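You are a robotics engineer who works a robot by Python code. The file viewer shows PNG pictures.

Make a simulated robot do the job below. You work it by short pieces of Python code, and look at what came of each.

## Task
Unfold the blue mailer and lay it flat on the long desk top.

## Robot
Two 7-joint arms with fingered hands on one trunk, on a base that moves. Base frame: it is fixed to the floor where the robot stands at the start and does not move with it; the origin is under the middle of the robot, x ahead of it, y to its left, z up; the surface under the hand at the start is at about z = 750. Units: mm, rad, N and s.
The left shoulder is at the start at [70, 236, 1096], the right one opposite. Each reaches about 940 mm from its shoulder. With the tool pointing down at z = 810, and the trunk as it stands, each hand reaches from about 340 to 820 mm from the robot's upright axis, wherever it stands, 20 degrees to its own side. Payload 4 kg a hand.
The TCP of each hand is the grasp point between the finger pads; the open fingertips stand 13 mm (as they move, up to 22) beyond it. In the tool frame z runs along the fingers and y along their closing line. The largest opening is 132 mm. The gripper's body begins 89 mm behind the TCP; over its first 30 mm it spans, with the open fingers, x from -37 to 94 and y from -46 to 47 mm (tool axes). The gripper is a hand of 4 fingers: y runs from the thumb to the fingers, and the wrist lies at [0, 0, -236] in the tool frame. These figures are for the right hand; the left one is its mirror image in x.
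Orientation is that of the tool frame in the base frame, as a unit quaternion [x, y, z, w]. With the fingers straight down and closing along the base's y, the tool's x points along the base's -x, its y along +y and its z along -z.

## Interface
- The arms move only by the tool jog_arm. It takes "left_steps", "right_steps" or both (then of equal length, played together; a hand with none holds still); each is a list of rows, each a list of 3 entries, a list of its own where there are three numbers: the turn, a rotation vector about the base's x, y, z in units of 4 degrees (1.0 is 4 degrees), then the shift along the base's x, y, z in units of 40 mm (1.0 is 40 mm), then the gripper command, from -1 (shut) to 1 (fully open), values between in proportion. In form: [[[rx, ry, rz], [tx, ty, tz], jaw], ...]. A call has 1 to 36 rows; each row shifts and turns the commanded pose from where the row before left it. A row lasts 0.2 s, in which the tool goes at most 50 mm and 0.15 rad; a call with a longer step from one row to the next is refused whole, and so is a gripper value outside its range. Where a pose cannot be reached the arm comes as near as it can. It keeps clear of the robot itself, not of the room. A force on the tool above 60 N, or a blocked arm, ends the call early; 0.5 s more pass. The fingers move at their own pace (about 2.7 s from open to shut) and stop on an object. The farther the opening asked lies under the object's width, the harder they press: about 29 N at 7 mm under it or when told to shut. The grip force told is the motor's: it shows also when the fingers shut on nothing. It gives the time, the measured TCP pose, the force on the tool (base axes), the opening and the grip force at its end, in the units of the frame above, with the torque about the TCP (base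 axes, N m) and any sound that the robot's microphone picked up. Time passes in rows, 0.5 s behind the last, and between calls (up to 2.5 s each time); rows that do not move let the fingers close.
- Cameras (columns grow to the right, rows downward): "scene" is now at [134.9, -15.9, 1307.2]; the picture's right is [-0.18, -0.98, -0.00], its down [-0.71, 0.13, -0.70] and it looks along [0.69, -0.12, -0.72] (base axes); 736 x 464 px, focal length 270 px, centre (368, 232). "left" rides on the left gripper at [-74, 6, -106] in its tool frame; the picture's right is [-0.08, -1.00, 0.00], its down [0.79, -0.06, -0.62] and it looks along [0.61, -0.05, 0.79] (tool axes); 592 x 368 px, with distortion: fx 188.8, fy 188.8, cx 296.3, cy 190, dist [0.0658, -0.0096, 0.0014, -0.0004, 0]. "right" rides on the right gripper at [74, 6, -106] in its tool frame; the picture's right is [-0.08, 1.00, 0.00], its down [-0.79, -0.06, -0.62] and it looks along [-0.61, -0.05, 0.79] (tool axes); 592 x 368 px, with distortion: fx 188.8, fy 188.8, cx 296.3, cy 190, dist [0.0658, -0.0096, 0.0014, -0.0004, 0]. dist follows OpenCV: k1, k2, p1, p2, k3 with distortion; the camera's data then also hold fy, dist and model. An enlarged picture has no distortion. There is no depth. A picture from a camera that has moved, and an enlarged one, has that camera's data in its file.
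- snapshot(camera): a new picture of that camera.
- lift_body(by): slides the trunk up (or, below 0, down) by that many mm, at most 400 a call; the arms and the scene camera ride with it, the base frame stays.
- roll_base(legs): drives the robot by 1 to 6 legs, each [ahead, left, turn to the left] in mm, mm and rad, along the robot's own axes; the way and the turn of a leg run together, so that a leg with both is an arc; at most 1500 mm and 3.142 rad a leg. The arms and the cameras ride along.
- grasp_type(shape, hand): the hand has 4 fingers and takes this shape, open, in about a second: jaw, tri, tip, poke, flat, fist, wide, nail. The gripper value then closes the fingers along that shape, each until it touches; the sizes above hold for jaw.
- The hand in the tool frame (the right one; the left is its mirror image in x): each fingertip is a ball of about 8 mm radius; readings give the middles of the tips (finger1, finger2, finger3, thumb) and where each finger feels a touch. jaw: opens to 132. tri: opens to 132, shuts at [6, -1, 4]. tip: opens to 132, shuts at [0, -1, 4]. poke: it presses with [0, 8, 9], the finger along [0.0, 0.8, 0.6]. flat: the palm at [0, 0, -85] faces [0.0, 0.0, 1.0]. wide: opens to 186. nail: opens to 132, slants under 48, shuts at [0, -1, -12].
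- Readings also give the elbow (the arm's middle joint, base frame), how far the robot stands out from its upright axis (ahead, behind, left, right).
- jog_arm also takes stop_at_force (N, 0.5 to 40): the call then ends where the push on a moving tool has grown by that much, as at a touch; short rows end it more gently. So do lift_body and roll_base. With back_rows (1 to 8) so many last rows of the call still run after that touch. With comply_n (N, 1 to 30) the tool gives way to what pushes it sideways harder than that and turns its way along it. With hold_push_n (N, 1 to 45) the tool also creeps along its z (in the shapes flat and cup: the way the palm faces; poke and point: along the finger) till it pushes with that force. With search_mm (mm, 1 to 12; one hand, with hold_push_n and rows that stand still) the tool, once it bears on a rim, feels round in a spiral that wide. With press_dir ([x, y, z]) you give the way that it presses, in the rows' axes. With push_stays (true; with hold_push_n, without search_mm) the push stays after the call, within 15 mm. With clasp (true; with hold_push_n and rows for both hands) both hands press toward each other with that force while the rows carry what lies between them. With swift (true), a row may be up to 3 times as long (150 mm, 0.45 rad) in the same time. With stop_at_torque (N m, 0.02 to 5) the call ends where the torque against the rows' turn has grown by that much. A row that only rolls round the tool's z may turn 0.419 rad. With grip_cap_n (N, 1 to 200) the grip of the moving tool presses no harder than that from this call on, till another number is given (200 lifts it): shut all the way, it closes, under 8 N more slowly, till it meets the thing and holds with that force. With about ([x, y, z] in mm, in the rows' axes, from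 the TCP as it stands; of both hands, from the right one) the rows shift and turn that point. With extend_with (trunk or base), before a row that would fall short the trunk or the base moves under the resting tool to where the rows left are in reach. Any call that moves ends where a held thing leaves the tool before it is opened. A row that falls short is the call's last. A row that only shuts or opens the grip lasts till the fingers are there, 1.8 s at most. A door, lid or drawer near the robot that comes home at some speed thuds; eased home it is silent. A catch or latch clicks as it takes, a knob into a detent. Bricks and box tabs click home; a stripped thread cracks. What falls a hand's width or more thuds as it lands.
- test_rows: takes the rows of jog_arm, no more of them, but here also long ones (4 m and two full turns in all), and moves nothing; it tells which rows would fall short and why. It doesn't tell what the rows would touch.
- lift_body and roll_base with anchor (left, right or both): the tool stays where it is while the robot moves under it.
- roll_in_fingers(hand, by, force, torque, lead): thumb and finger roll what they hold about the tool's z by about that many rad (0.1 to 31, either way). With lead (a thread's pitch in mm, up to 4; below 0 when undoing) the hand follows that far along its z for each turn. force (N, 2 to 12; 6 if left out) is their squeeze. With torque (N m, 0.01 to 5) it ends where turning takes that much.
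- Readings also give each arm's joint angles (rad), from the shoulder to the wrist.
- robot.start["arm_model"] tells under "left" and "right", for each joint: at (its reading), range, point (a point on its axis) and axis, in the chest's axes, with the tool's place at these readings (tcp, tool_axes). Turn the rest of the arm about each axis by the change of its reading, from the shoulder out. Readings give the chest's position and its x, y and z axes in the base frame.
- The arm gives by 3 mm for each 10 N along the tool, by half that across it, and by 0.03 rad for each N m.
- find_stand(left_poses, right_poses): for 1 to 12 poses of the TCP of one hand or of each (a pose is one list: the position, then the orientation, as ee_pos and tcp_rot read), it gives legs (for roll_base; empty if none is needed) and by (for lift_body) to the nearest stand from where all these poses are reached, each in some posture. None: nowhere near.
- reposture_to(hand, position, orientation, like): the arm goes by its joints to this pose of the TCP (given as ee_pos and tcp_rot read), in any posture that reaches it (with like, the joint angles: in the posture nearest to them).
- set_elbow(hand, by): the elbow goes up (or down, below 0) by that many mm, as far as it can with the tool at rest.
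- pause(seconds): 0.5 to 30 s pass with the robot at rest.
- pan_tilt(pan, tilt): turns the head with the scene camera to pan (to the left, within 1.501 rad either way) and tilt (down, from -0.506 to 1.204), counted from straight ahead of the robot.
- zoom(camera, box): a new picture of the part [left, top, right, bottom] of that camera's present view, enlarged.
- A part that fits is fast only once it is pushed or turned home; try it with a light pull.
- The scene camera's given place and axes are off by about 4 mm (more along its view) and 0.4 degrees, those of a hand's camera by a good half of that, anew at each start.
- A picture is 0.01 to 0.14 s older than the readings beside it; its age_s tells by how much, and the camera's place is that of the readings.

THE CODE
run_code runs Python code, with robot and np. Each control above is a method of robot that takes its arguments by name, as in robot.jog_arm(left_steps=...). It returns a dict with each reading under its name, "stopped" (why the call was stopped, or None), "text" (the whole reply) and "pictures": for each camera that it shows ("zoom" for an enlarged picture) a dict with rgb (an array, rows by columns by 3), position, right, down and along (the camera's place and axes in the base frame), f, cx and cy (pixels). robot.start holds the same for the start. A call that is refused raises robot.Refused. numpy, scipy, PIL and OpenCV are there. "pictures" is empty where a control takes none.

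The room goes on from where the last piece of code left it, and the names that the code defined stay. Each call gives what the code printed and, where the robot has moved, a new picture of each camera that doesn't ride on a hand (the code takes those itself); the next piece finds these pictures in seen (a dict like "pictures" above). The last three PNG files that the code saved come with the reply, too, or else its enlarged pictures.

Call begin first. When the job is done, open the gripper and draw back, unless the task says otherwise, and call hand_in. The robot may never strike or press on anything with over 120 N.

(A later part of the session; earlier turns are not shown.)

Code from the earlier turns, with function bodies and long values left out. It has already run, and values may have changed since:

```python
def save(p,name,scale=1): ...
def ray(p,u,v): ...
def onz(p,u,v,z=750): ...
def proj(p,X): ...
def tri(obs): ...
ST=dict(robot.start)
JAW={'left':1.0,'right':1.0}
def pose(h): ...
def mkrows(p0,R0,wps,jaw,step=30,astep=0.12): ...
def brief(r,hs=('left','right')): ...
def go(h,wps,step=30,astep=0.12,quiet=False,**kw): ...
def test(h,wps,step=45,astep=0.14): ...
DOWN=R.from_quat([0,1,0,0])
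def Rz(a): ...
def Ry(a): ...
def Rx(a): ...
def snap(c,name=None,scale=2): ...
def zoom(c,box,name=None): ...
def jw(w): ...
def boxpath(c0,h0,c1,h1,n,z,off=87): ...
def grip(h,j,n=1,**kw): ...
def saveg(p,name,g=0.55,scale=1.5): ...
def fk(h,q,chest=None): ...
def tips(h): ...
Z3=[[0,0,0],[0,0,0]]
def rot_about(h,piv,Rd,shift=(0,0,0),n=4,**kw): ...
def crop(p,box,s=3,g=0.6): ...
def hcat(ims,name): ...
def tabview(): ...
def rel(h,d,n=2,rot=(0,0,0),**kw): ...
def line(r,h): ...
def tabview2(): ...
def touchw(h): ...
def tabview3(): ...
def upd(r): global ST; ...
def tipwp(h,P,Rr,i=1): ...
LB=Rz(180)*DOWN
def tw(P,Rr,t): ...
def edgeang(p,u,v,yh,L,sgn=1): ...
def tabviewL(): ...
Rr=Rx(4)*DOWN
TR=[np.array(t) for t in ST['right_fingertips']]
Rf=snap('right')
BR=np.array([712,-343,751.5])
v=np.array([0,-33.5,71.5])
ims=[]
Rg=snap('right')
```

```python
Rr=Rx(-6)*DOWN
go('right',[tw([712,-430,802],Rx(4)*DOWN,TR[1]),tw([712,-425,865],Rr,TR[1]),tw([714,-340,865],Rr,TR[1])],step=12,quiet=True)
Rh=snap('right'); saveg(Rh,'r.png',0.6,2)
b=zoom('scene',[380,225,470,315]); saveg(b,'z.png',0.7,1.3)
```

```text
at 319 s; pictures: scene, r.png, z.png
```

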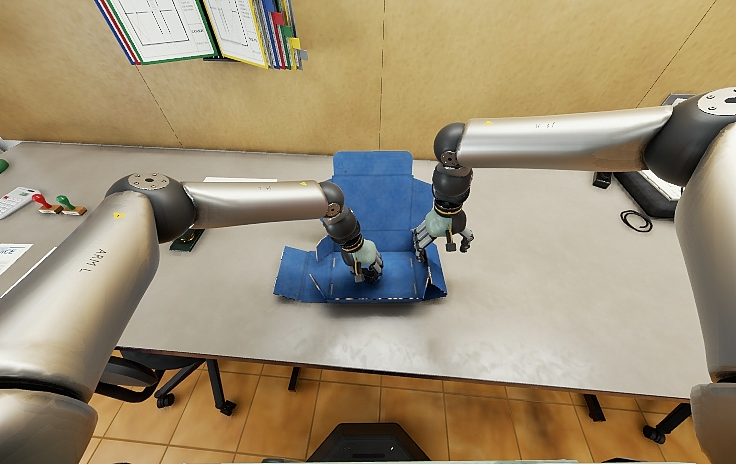

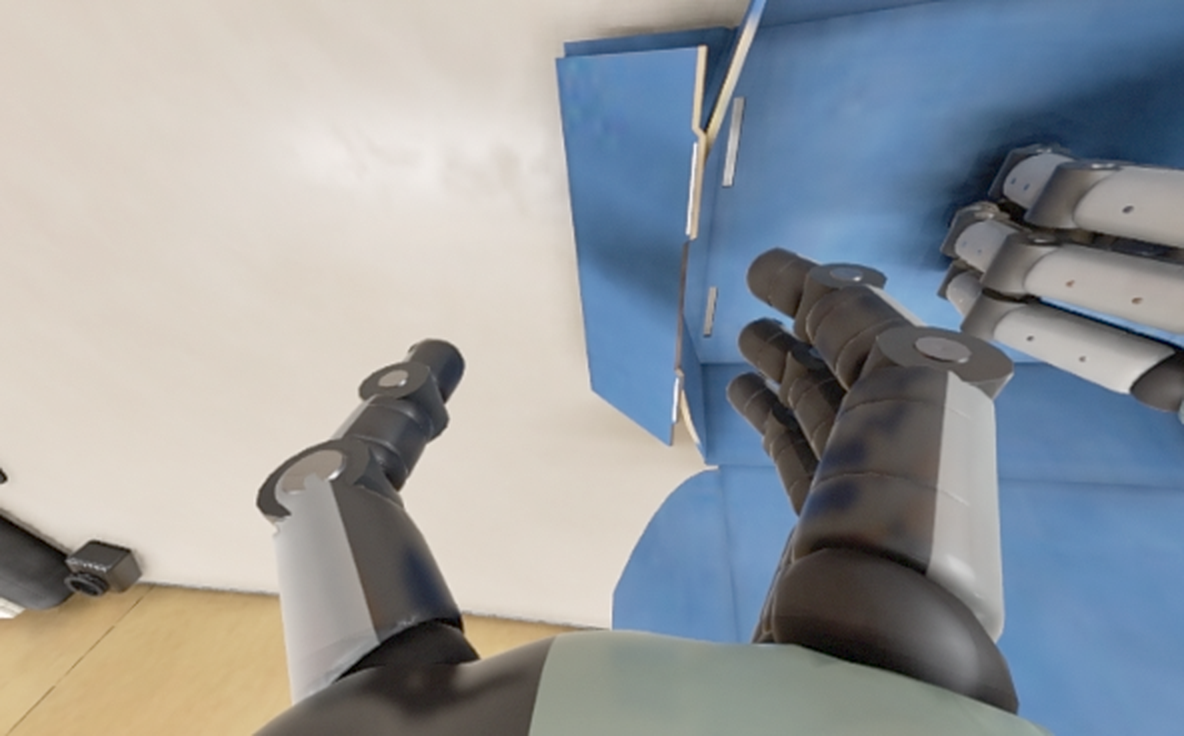

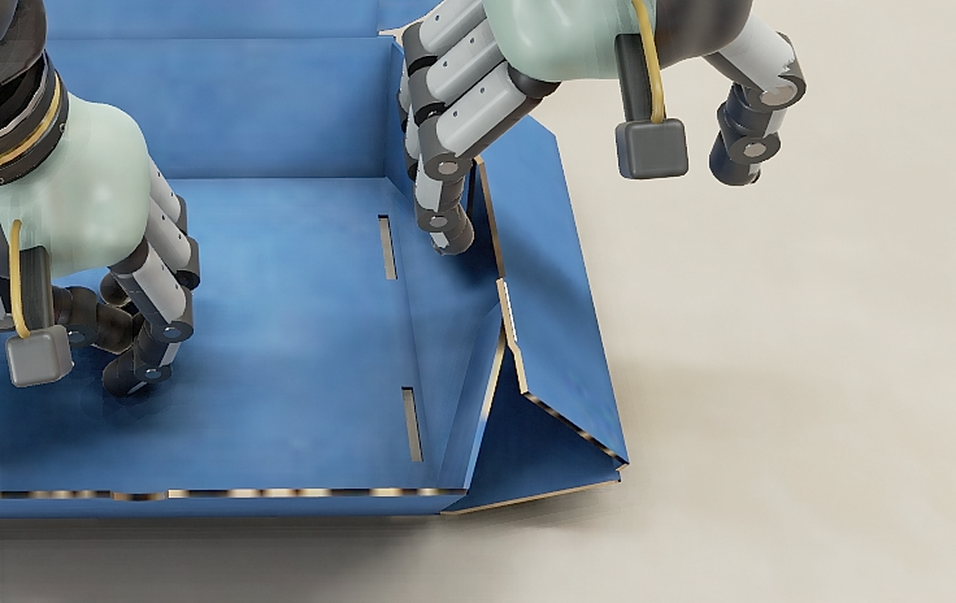

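```python
for zz in (828,834,840): print(onz(Rh,697/2,47/2,zz))
ims=[]
for i,P in enumerate(([714,-342,826],[714,-368,822],[714,-388,810],[714,-412,798],[714,-440,792],[714,-462,780],[714,-474,768])):
    r=go('right',[tw(P,Rr,TR[1])],step=4,stop_at_force=7,quiet=True); line(r,'right'); print('   ',touchw('right'),tips('right')[1])
    if i in(1,3,5): b=zoom('scene',[400,230,490,315]); ims.append(crop(b,(100,0,650,464),1.0,0.6))
    if r['stopped']: break
hcat(ims,'z.png')
Rg=snap('right'); saveg(Rg,'r.png',0.6,2)
```

```text
[ 636.8 -363.4  828. ]
[ 636.9 -363.9  834. ]
[ 637.  -364.5  840. ]
right [ 713.4 -394.3  834.5] F [-0.7  0.4 -0.1] M [0.0, 0.0, -0.02] w 94.6 st  []
    [] [ 713.2 -339.4  823.4]
right [ 716.  -422.4  834.1] F [-0.4  0.9  0.1] M [0.02, -0.02, 0.02] w 94.7 st  []
    [] [ 716.4 -367.4  823.2]
right [ 714.6 -441.3  819.6] F [ 0.   0.1 -1.3] M [0.01, 0.02, -0.01] w 94.7 st  []
    [[687.8, -384.8, 836.5], None, None, None] [ 714.2 -386.3  808.7]
right [ 712.3 -466.   808.7] F [ 0.  -0.2  0.9] M [0.03, 0.0, 0.0] w 94.7 st  []
    [[689.1, -418.9, 797.6], None, [735.5, -418.3, 797.7], None] [ 712.7 -411.1  797.4]
right [ 714.4 -493.8  802.6] F [-0.9  1.5  0.2] M [-0.01, 0.03, -0.01] w 95.5 st  []
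    [None, [714.1, -445.1, 787.2], [737.4, -445.2, 787.9], None] [ 714.2 -438.8  792. ]
right [ 713.8 -516.1  789.2] F [0.4 2.  0.6] M [0.06, -0.04, -0.02] w 95.4 st  []
    [[690.8, -465.6, 771.6], [713.0, -464.8, 771.4], [736.8, -463.3, 771.4], None] [ 714.  -462.2  779. ]
right [ 713.9 -528.7  778.7] F [-0.6  0.4  1.1] M [0.05, -0.01, -0.01] w 94.8 st  []
    [None, [714.6, -471.2, 758.6], [738.0, -470.9, 759.2], None] [ 714.  -474.8  768.1]
at 332 s; pictures: scene, z.png, r.png
```

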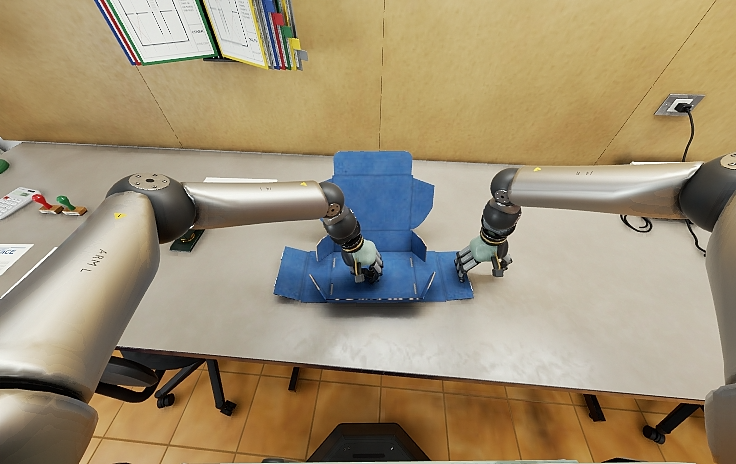

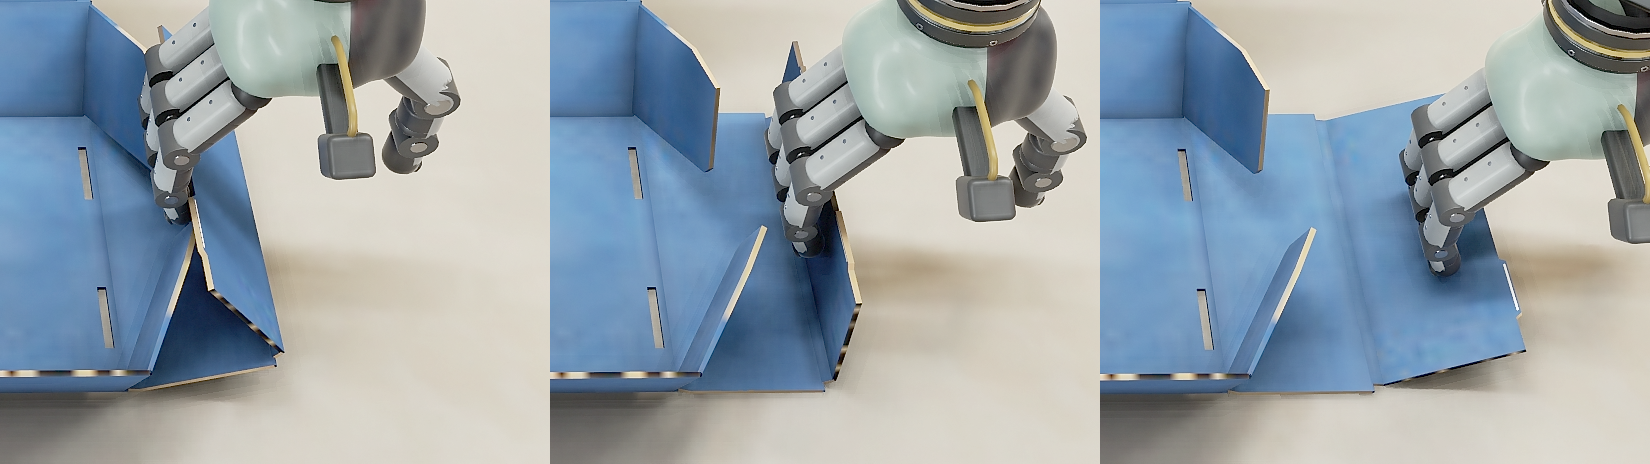

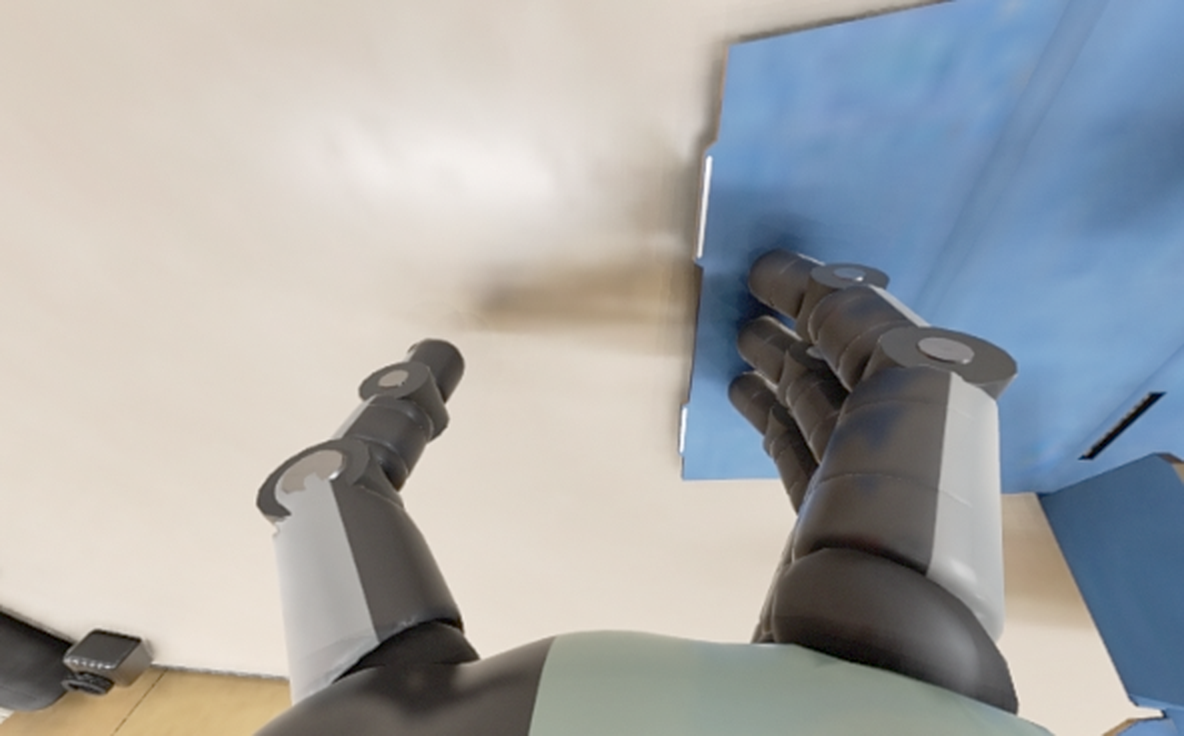

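```python
r=upd(robot.jog_arm(right_steps=[Z3+[JAW['right']]]*8,hold_push_n=5,press_dir=[0,0,-1])); line(r,'right')
p,_=pose('right'); go('right',[(p+[0,0,60],None),([690,-420,900],DOWN,1.0)],step=15,quiet=True)
r=rel('left',[0,0,40],n=4)
go('left',[([705,-190,880],None),([690,-20,900],LB,1.0)],step=15,quiet=True)
RA=snap('right'); saveg(RA,'r.png',0.7,2)
LA=snap('left'); saveg(LA,'l.png',0.7,2)
SA=zoom('scene',[260,140,490,320]); saveg(SA,'z.png',0.7,1.6)
```

```text
right [ 713.5 -526.9  772.9] F [0.  0.1 3.3] M [0.17, 0.02, 0.02] w 94.6 st  []
at 342 s; pictures: scene, r.png, l.png, z.png
```

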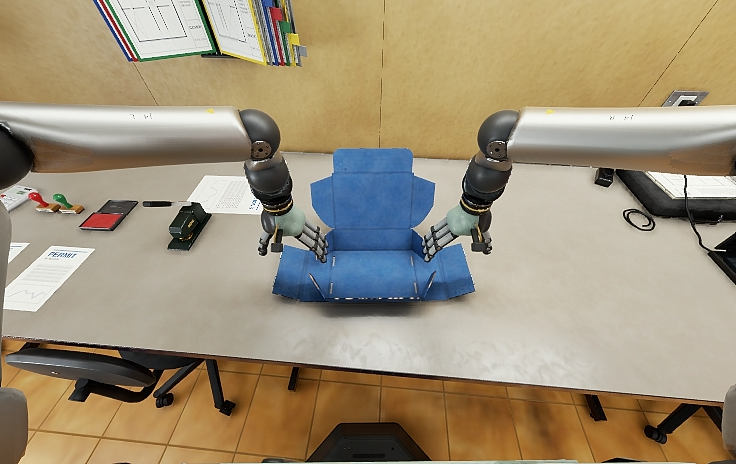

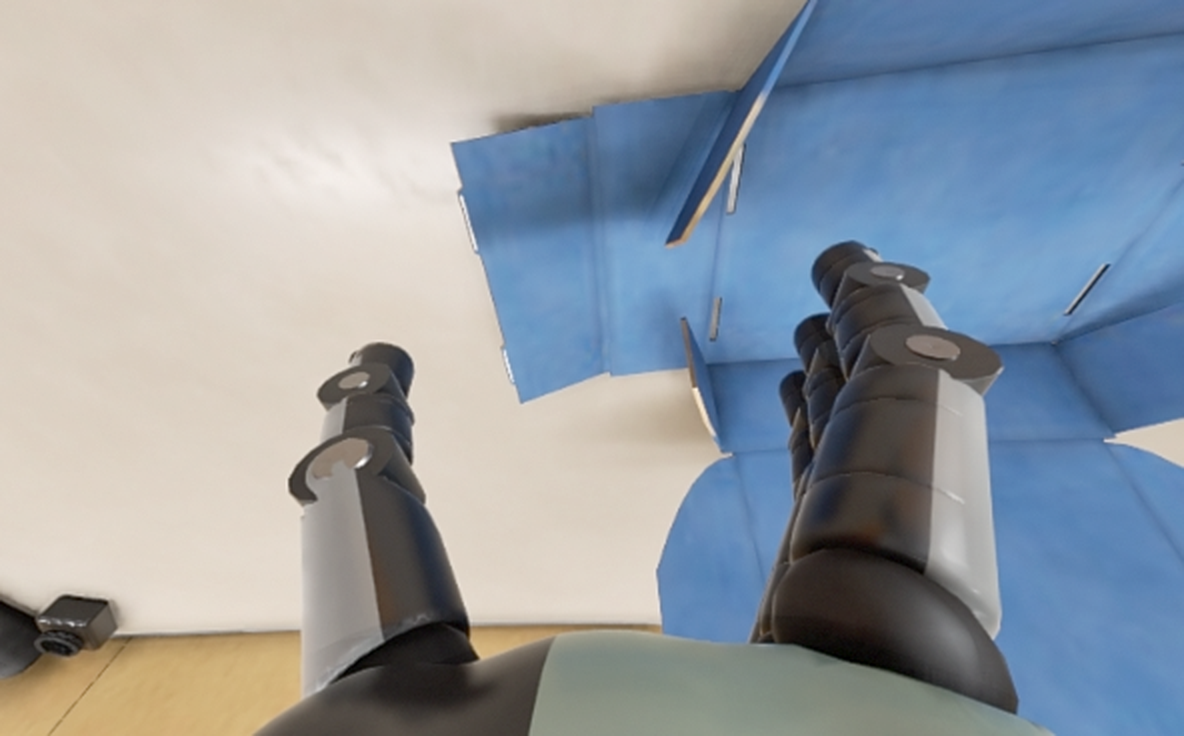

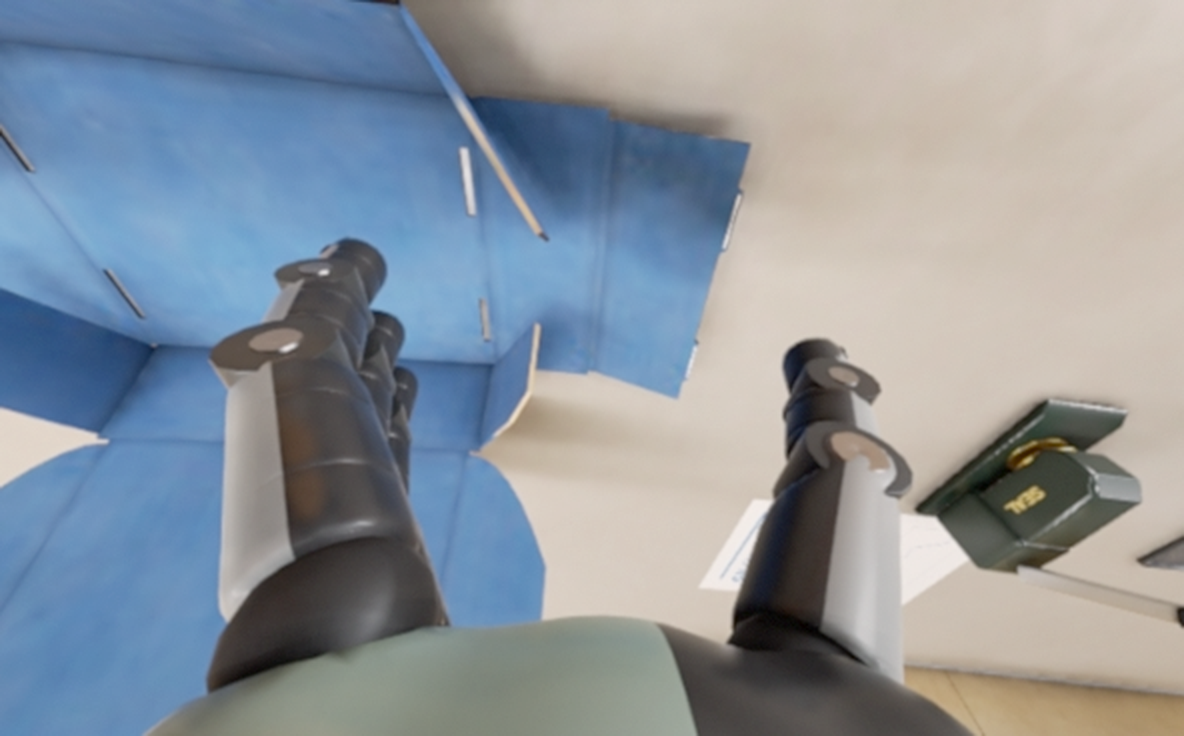

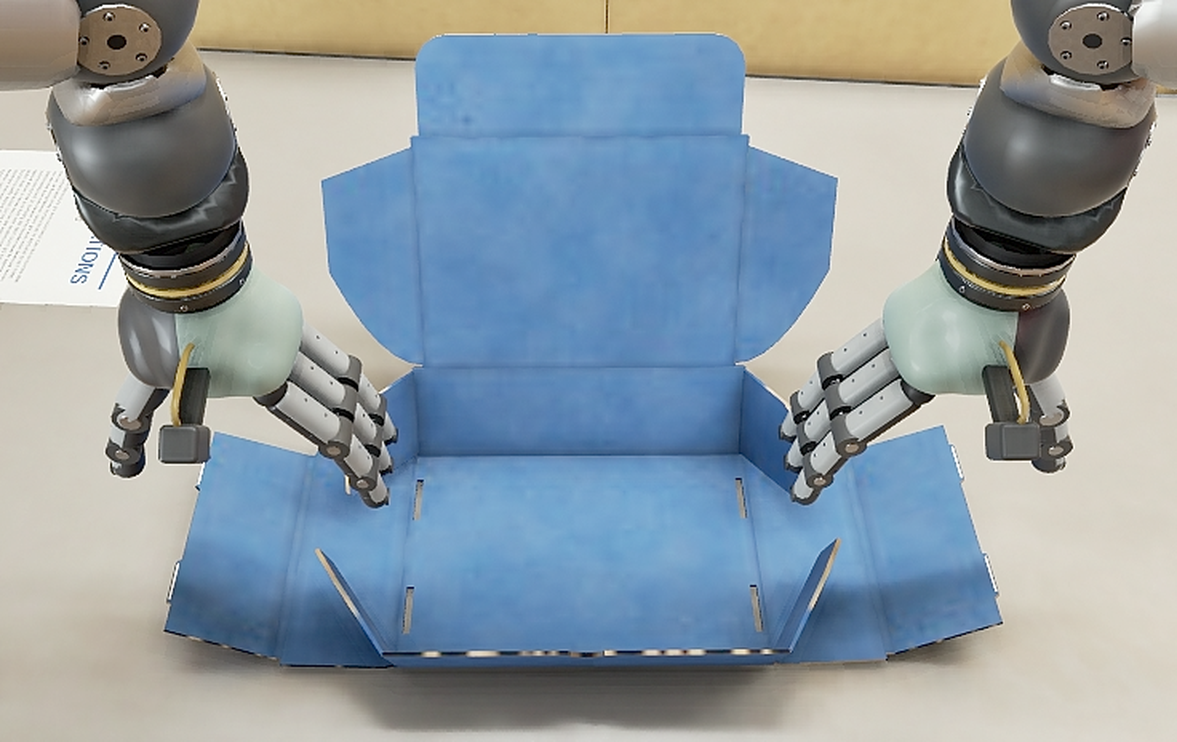

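```python
def T(l=None,r=None,s=None):
    o=[]
    if l: o.append((LA,l[0]/2,l[1]/2))
    if r: o.append((RA,r[0]/2,r[1]/2))
    if s: o.append((SA,s[0]/1.6,s[1]/1.6))
    return tri(o)
print('floor BL',T((492,363),(1058,342)),'BR',T((155,345),(708,364)))
print('back top L',T((478,450),(1108,438)),'R',T((103,438),(722,451)))
print('scene vs hand',onz(SA,417/1.6,456/1.6,753),onz(SA,741/1.6,453/1.6,753))
print('front ear L tip',T((543,233),None,(318,549)),' R',T(None,(672,243),(837,540)))
print('front top L',T((402,5),None,(383,653)))
print('inner L corners',T((750,143),None,(163,631)),T((678,396),None,(215,432)))
print('inner R corners',T(None,(451,143),(1002,624)),T(None,(521,403),(943,426)))
for n,p,uv in [('outer L f',LA,(611,109)),('outer L b',LA,(589,373)),('outer R f',RA,(594,106)),('outer R b',RA,(610,376)),('FLc',LA,(472,97)),('FRc',RA,(738,91))]: print(n,onz(p,uv[0]/2,uv[1]/2,754))
print('dust L mid',T((545,568),None,(329,270)),'R',T(None,(657,570),(831,268)))
# lid points on the back wall's plane
a=T((492,363),(1058,342))[0]; b=T((478,450),(1108,438))[0]; up=np.array([b[0]-a[0],0,b[2]-a[2]]); print('lean',np.degrees(np.arctan2(up[0],up[2])),np.linalg.norm(up)); up/=np.linalg.norm(up); nrm=np.array([up[2],0,-up[0]])
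def onpl(p,u,v,P0,n):
    o,d=ray(p,u,v); return o+d*((P0-o)@n)/(d@n)
for n,uv in dict(tuckTL=(430,36),lidTL=(411,136),lidTR=(748,134),dustL=(321,181),dustL2=(329,270)).items():
    X=onpl(SA,uv[0]/1.6,uv[1]/1.6,a,nrm); print(n,X,(X-a)@up)
```

```text
floor BL (array([799.4, -93. , 758.1]), [1.6, 1.6]) BR (array([ 802.9, -336.2,  755.1]), [0.9, 0.9])
back top L (array([836.2, -94. , 817.1]), [1.6, 1.6]) R (array([ 838.2, -336.8,  815.4]), [1.2, 1.2])
scene vs hand [791.3 -93.8 753. ] [ 794.2 -338.5  753. ]
front ear L tip (array([677.1, -45.4, 806. ]), [1.7, 1.7])  R (array([ 683.7, -381.3,  808.3]), [2.5, 2.5])
front top L (array([602.3, -95.5, 807. ]), [1.3, 1.3])
inner L corners (array([637.3,  58.4, 767.5]), [0.6, 0.6]) (array([744.3,  29. , 846.2]), [3.4, 3.4])
inner R corners (array([ 639.5, -489.8,  773.1]), [0.2, 0.2]) (array([ 779.9, -474.8,  810.9]), [4.8, 4.8])
outer L f [628.5 -14.9 754. ]
outer L b [804.6 -14.5 754. ]
outer R f [ 630.4 -415.6  754. ]
outer R b [ 811.  -415.7  754. ]
FLc [629.6 -87.9 754. ]
FRc [ 630.8 -341.2  754. ]
dust L mid (array([851.5, -38.9, 890.1]), [2.2, 2.2]) R (array([ 853.4, -392.7,  891.1]), [2.7, 2.7])
lean 32.006851028845475 69.55303860175786
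tuckTL [ 955.3 -113.5 1007.5] 294.12349376327774
lidTL [920.  -98.  951.1] 227.63410341172246
lidTR [ 920.8 -332.4  952.3] 229.04364890697377
dustL [903.5 -33.4 924.8] 196.56965945883422
dustL2 [869.8 -35.2 870.9] 132.96079546674943
at 342 s; pictures: none, as the robot has not moved
```

```python
def cal(p):
    q=dict(p); q['position']=np.array(p['position'])+np.array([8.5,1.5,0]); return q
SA0=SA; SA=cal(SA0)
print('FL floor',onz(SA,388/1.6,665/1.6,751),onz(SA,280/1.6,664/1.6,753),onz(SA,888/1.6,660/1.6,753))
print('front ear L tip',T((543,233),None,(318,549)),' R',T(None,(672,243),(837,540)))
print('front top L',T((402,5),None,(383,653)))
print('inner L corner',T((750,143),None,(163,631)),'R',T(None,(451,143),(1002,624)))
print('back top',T((478,450),None,(415,367)),T(None,(722,451),(743,365)))
print('back ear tip bottom L',T((538,324),None,(348,493)))
LB=Rz(180)*DOWN
go('left',[([700,-100,900],LB,-1)],step=20,grip_cap_n=10,quiet=True); grip('left',-1,8)
go('left',[([712,-190,880],Rx(-15)*LB),([712,-195,790],None)],step=20,quiet=True)
go('left',[([712,-195,768],None)],step=5,stop_at_force=5,quiet=True)
r=upd(robot.jog_arm(left_steps=[Z3+[-1.0]]*7,hold_push_n=10,press_dir=[0,0,-1],push_stays=True)); brief(r)
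grip('right',-1,10,grip_cap_n=10); TR=[np.array(t) for t in ST['right_fingertips']]; print(TR)
Lf=snap('left'); saveg(Lf,'l.png',0.7,2)
```

```text
FL floor [630.  -87.5 751. ] [629.6 -17.1 753. ] [ 632.7 -415.4  753. ]
front ear L tip (array([675.1, -45.8, 819. ]), [0.8, 0.8])  R (array([ 685.6, -380. ,  812.6]), [1.2, 1.2])
front top L (array([604.4, -94. , 816.1]), [1.0, 1.0])
inner L corner (array([635.6,  52.1, 786.3]), [0.3, 0.3]) R (array([ 638.3, -482.4,  790.7]), [2.0, 2.0])
back top (array([834.1, -93.9, 816.2]), [0.5, 0.5]) (array([ 840.1, -335.6,  813.3]), [1.6, 1.6])
back ear tip bottom L (array([742.7, -52.3, 786.1]), [0.2, 0.2])
t=346.9 stopped=None
  left pos [ 699.2 -102.5  899.9] F [-0.5  0.   0.1] M [-0.02, 0.04, -0.01] w 16.4 g 0.1
  left_mean force: [0.12, 0.07, 0.08]
  right_mean force: [-0.09, -0.07, 0.1]
  left joints allow a turn about the tool's z of: [4.538, -1.745]
t=352.5 stopped=None
  left pos [ 712.1 -193.4  766.2] F [-1.3  4.2  9.1] M [0.09, 0.04, 0.01] w 0.0 g 10.1
  right pos [ 691.3 -420.   897.8] F [ 0.3 -0.7 -0.3] M [0.01, 0.04, -0.01] w 131.3 g 0.1
  left_mean force: [-1.24, 3.1, 8.11]
  left_still pressing with: 10
  right_mean force: [-0.07, -0.11, -0.06]
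  left joints allow a turn about the tool's z of: [4.538, -2.094]
t=360.1 stopped=None
  right pos [ 690.2 -420.9  899.9] F [-0.7  0.  -1.7] M [0.02, 0.01, 0.01] w 0.0 g 10.1
  left_mean force: [-1.48, 3.62, 8.97]
  left_still pressing with: 10
  right_mean force: [0.09, 0.02, -0.09]
  right joints allow a turn about the tool's z of: [1.92, -4.189]
[array([22.9, -2.9,  2.9]), array([-0.2,  7. ,  5.9]), array([-22.7,  -2.3,   2.9]), array([-0.1, -6.1,  3.1])]
at 360 s; pictures: scene, l.png
```

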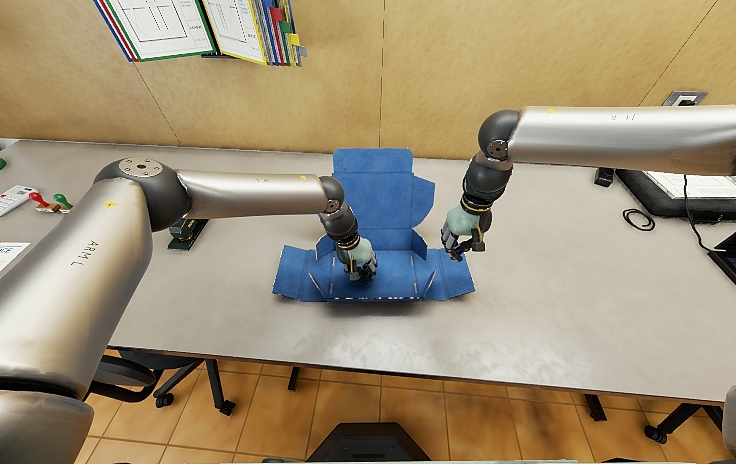

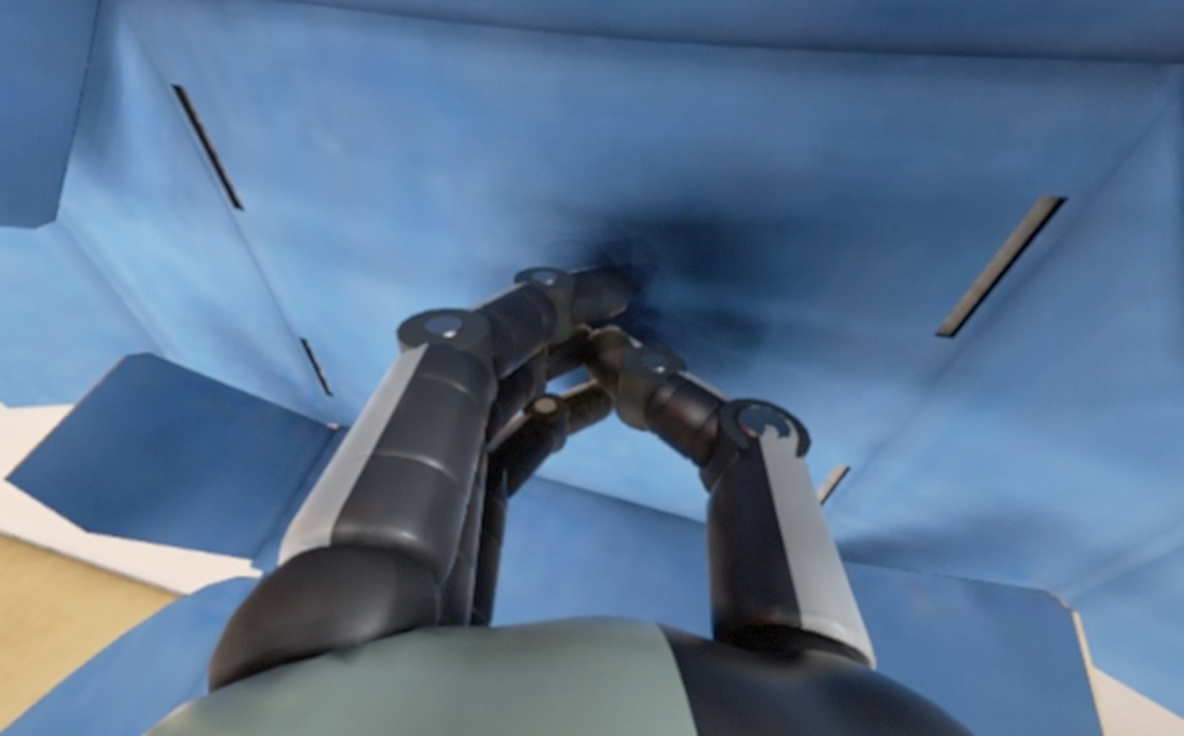

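```python
def earP(H,lean,fb,side,psi,rad=60,h=30,off=9.5):
    # fb=-1 front, +1 back ; side=-1 right, +1 left
    up=np.array([fb*np.sin(np.radians(lean)),0,np.cos(np.radians(lean))]); nin=np.array([-fb*up[2],0,abs(up[0])]); out=np.array([0,side,0.])
    c,s=np.cos(np.radians(psi)),np.sin(np.radians(psi))
    return np.array(H,float)+h*up+rad*(c*out+s*nin)+off*(-s*out+c*nin)
def earang(H,lean,fb,side,X):
    up=np.array([fb*np.sin(np.radians(lean)),0,np.cos(np.radians(lean))]); nin=np.array([-fb*up[2],0,abs(up[0])]); v=np.array(X)-H
    return round(float(np.degrees(np.arctan2(v@nin,v[1]*side))),1),round(float(np.hypot(v@nin,v[1])),1),round(float(v@up),1)
HFR=np.array([631,-338,753.]);HFL=np.array([630,-92,753.]);HBR=np.array([804,-337,753.]);HBL=np.array([802,-92,753.])
Rr=DOWN
P0=earP(HFR,22,-1,-1,70); print(P0)
go('right',[tw(P0+[0,0,60],Rr,TR[0]),tw(P0,Rr,TR[0])],step=8,stop_at_force=5,quiet=True)
ims=[];b=zoom('scene',[395,240,485,325]); ims.append(crop(b,(100,0,650,464),1.0,0.7))
r=go('right',[tw(earP(HFR,22,-1,-1,a),Rr,TR[0]) for a in np.linspace(62,-16,14)],step=8,stop_at_force=5,quiet=True); line(r,'right'); print(tips('right')[0],earP(HFR,22,-1,-1,-16))
b=zoom('scene',[395,240,485,325]); ims.append(crop(b,(100,0,650,464),1.0,0.7))
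Rf=snap('right'); saveg(Rf,'r.png',0.7,2)
go('right',[tw(earP(HFR,22,-1,-1,35),Rr,TR[0]),tw([640,-385,880],Rr,TR[0])],step=8,quiet=True)
b=zoom('scene',[395,240,485,325]); ims.append(crop(b,(100,0,650,464),1.0,0.7))
hcat(ims,'z.png')
Rg=snap('right'); saveg(Rg,'r2.png',0.7,2)
```

```text
[ 675.1 -349.6  803.2]
right [ 636.3 -393.5  782.1] F [3.6 0.9 1.2] M [0.04, -0.01, -0.04] w 0.0 st  []
[ 613.2 -395.9  780.7] [ 612.9 -398.3  778. ]
at 374 s; pictures: scene, r.png, z.png, r2.png
```

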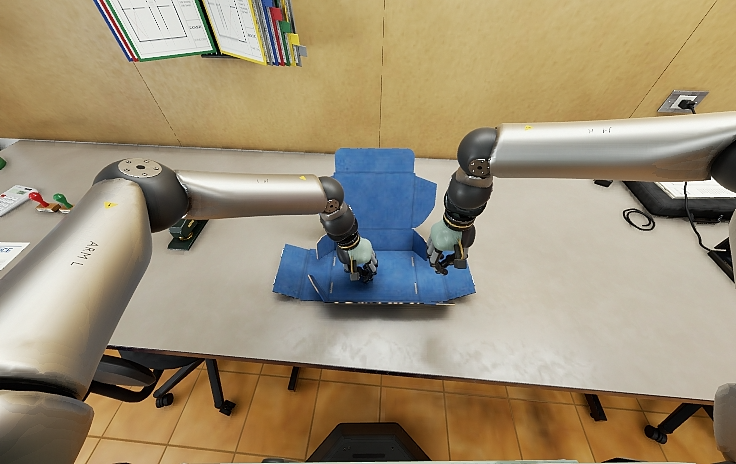

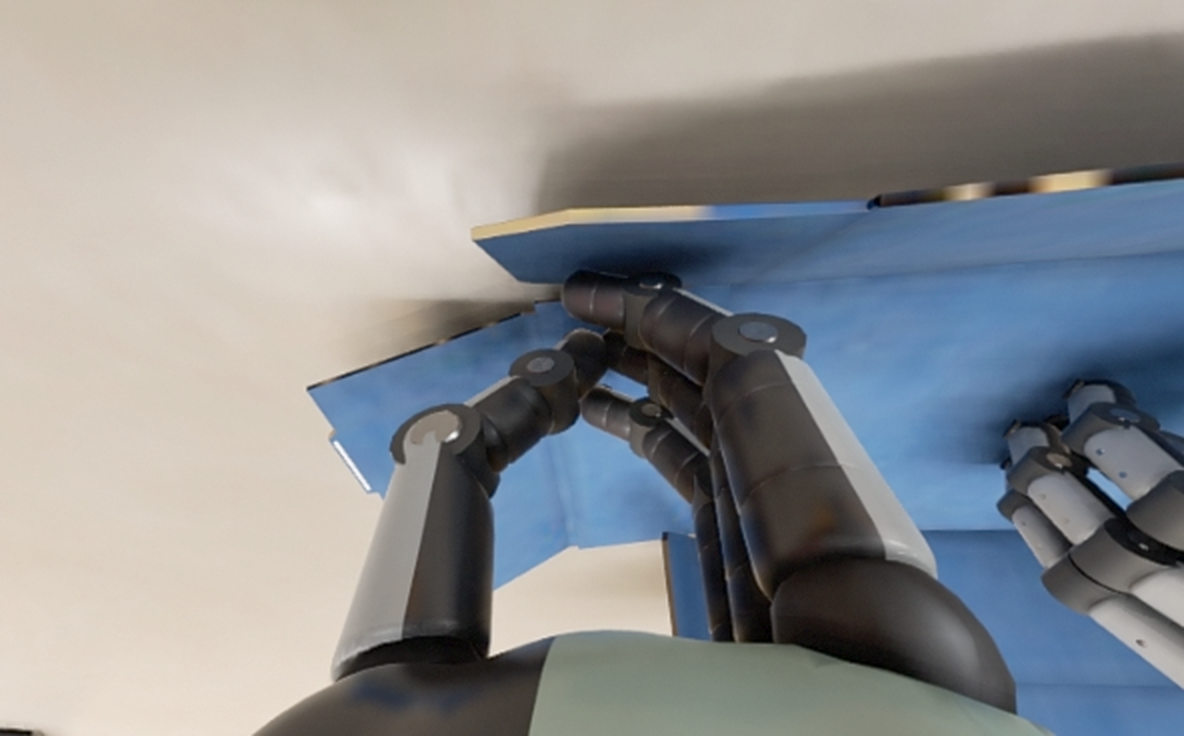

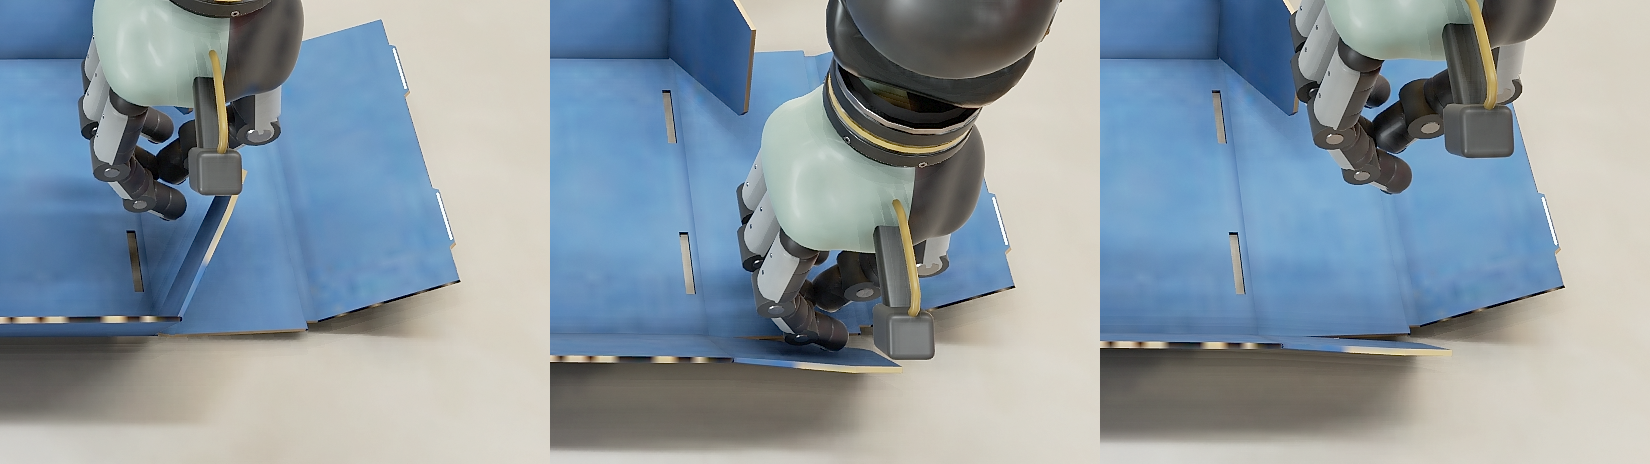

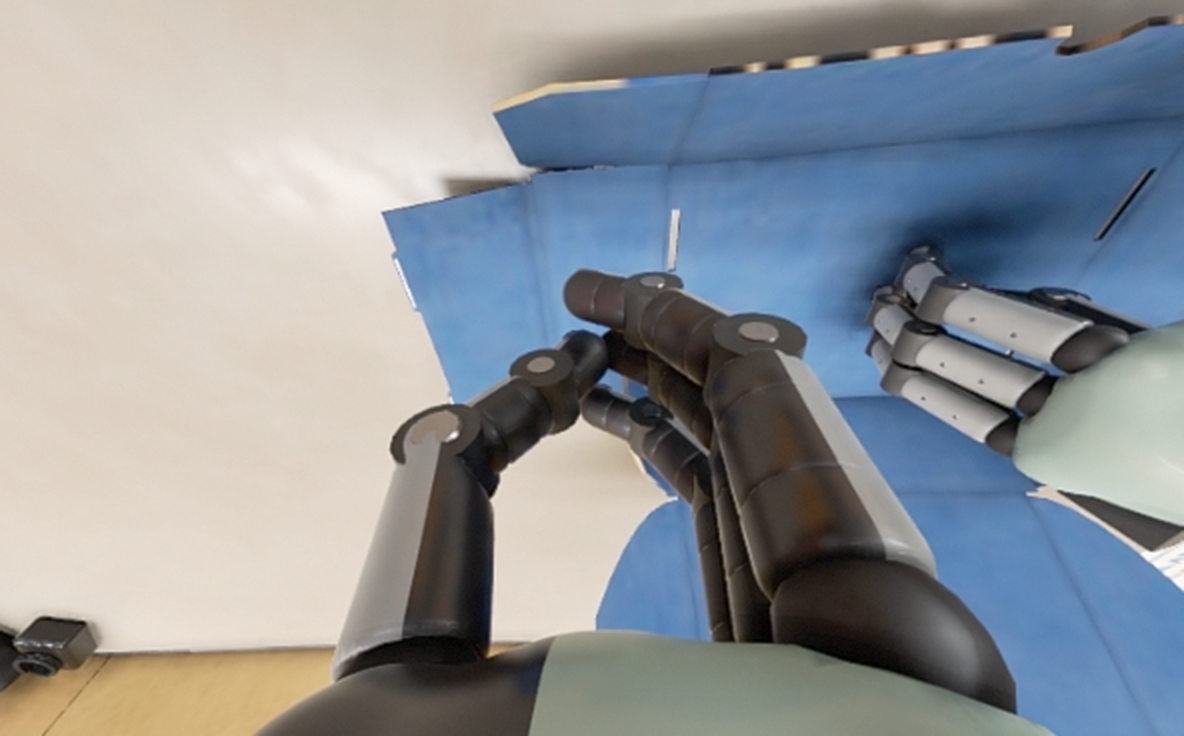

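```python
h1=onz(Rg,670/2,165/2,753);h2=onz(Rg,1150/2,120/2,753);print('hinge',h1,h2)
def ondist(p,u,v,A,dirn,L,zr=(752,900)):
    dirn=np.array(dirn,float);dirn/=np.linalg.norm(dirn);best=None
    for zz in np.arange(zr[0],zr[1],0.2):
        X=onz(p,u,v,zz);w=X-A;e=abs(np.linalg.norm(w-dirn*(w@dirn))-L)
        if best is None or e<best[0]:best=(e,X)
    return best[1]
X=ondist(Rg,709/2,74/2,h1,h2-h1,68,(790,830));print('top',X,np.degrees(np.arctan2(h1[0]-X[0],X[2]-753)))
n=np.cross(h2-h1,X-h1);n/=np.linalg.norm(n)
for uv in[(495,112),(520,163),(552,95)]:
    Y=onpl(Rg,uv[0]/2,uv[1]/2,h1,n);print(Y)
b=cal(zoom('scene',[395,280,475,325])); saveg(b,'z.png',0.7,1.5)
go('right',[([720,-400,890],DOWN)],step=15,quiet=True)
Rh=snap('right'); saveg(Rh,'r.png',0.7,2)
```

```text
hinge [ 629.1 -341.   753. ] [ 632.5 -113.8  753. ]
top [ 592.6 -338.4  810.4] 32.415837436045194
[ 598.1 -419.6  799.9]
[ 620.8 -419.6  764.1]
[ 594.1 -395.5  806.7]
at 375 s; pictures: scene, z.png, r.png
```

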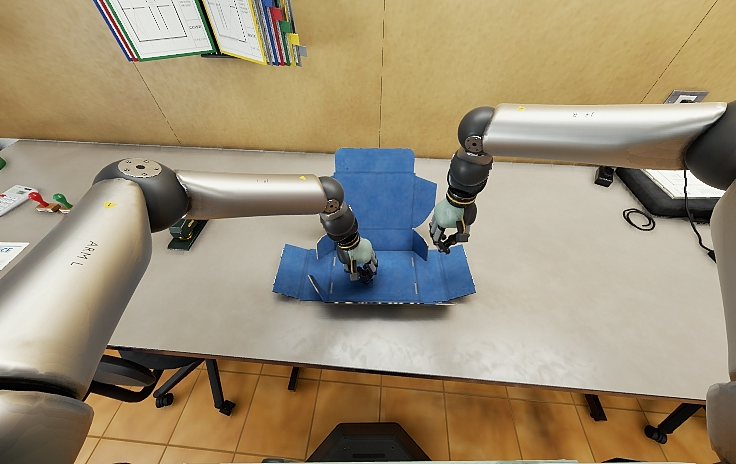

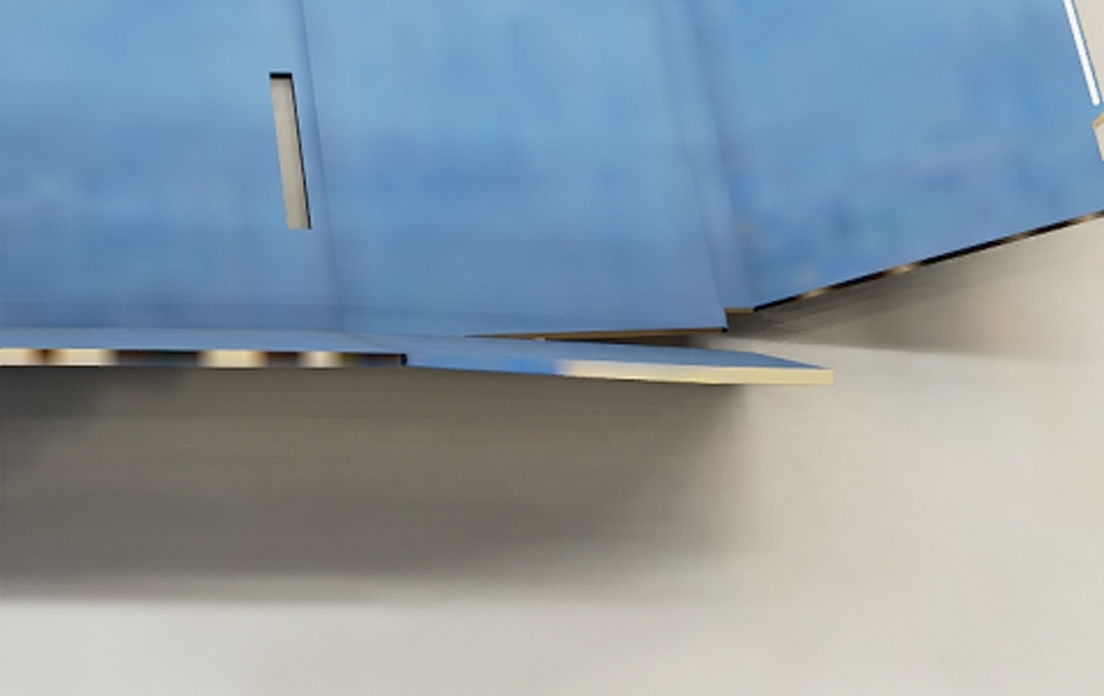

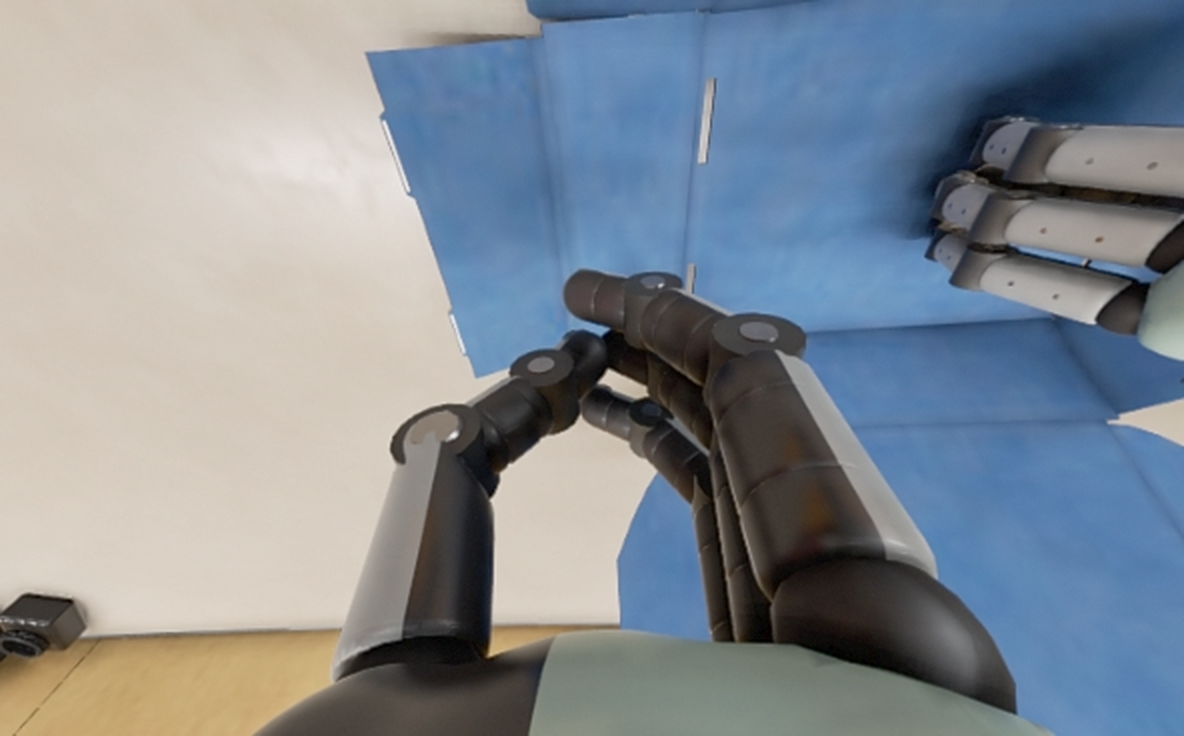

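```python
print(onz(Rh,1052/2,319/2,753),onz(Rh,810/2,332/2,753),onz(Rh,692/2,265/2,753),onz(Rg,838/2,397/2,753))
HBR=np.array([802,-340,753.])
Rr=Ry(-6)*DOWN
P0=earP(HBR,30,1,-1,70); print(P0)
go('right',[tw(P0+[-10,0,60],Rr,TR[2]),tw(P0,Rr,TR[2])],step=8,stop_at_force=5,quiet=True)
ims=[];b=zoom('scene',[385,200,475,285]); ims.append(crop(b,(100,0,650,464),1.0,0.7))
r=go('right',[tw(earP(HBR,30,1,-1,a),Rr,TR[2]) for a in np.linspace(62,-4,12)],step=8,stop_at_force=4,quiet=True); line(r,'right'); print(tips('right')[2],touchw('right'))
for a in(-9,-14):
    r=go('right',[tw(earP(HBR,30,1,-1,a),Rr,TR[2])],step=3,stop_at_force=4,quiet=True); r=upd(robot.pause(seconds=0.8)); print(a,r['right_mean force'],tips('right')[2],touchw('right'))
Rf=snap('right'); saveg(Rf,'r.png',0.7,2)
Lf=snap('left'); saveg(Lf,'l.png',0.7,2)
go('right',[tw(earP(HBR,30,1,-1,35),Rr,TR[2]),tw([760,-400,870],Rr,TR[2])],step=8,quiet=True)
Lg=snap('left'); saveg(Lg,'l2.png',0.7,2)
```

```text
[806.2 -91.  753. ] [ 802.7 -246.6  753. ] [ 744.1 -335.9  753. ] [ 803.8 -199.1  753. ]
[ 765.4 -351.6  808.8]
right [ 789.  -397.8  781.4] F [-0.6  0.5  0.7] M [-0.02, -0.02, 0.03] w 0.0 st  []
[ 812.  -399.1  780.1] [None, None, [817.5, -400.7, 773.0], None]
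-9 [-2.5, 0.33, 1.34] [ 817.2 -400.5  777.8] [None, None, [823.5, -402.4, 770.0], None]
-14 [-2.17, 0.34, 1.6] [ 821.1 -400.   776.7] [None, None, [827.7, -404.3, 769.3], None]
at 391 s; pictures: scene, r.png, l.png, l2.png
```

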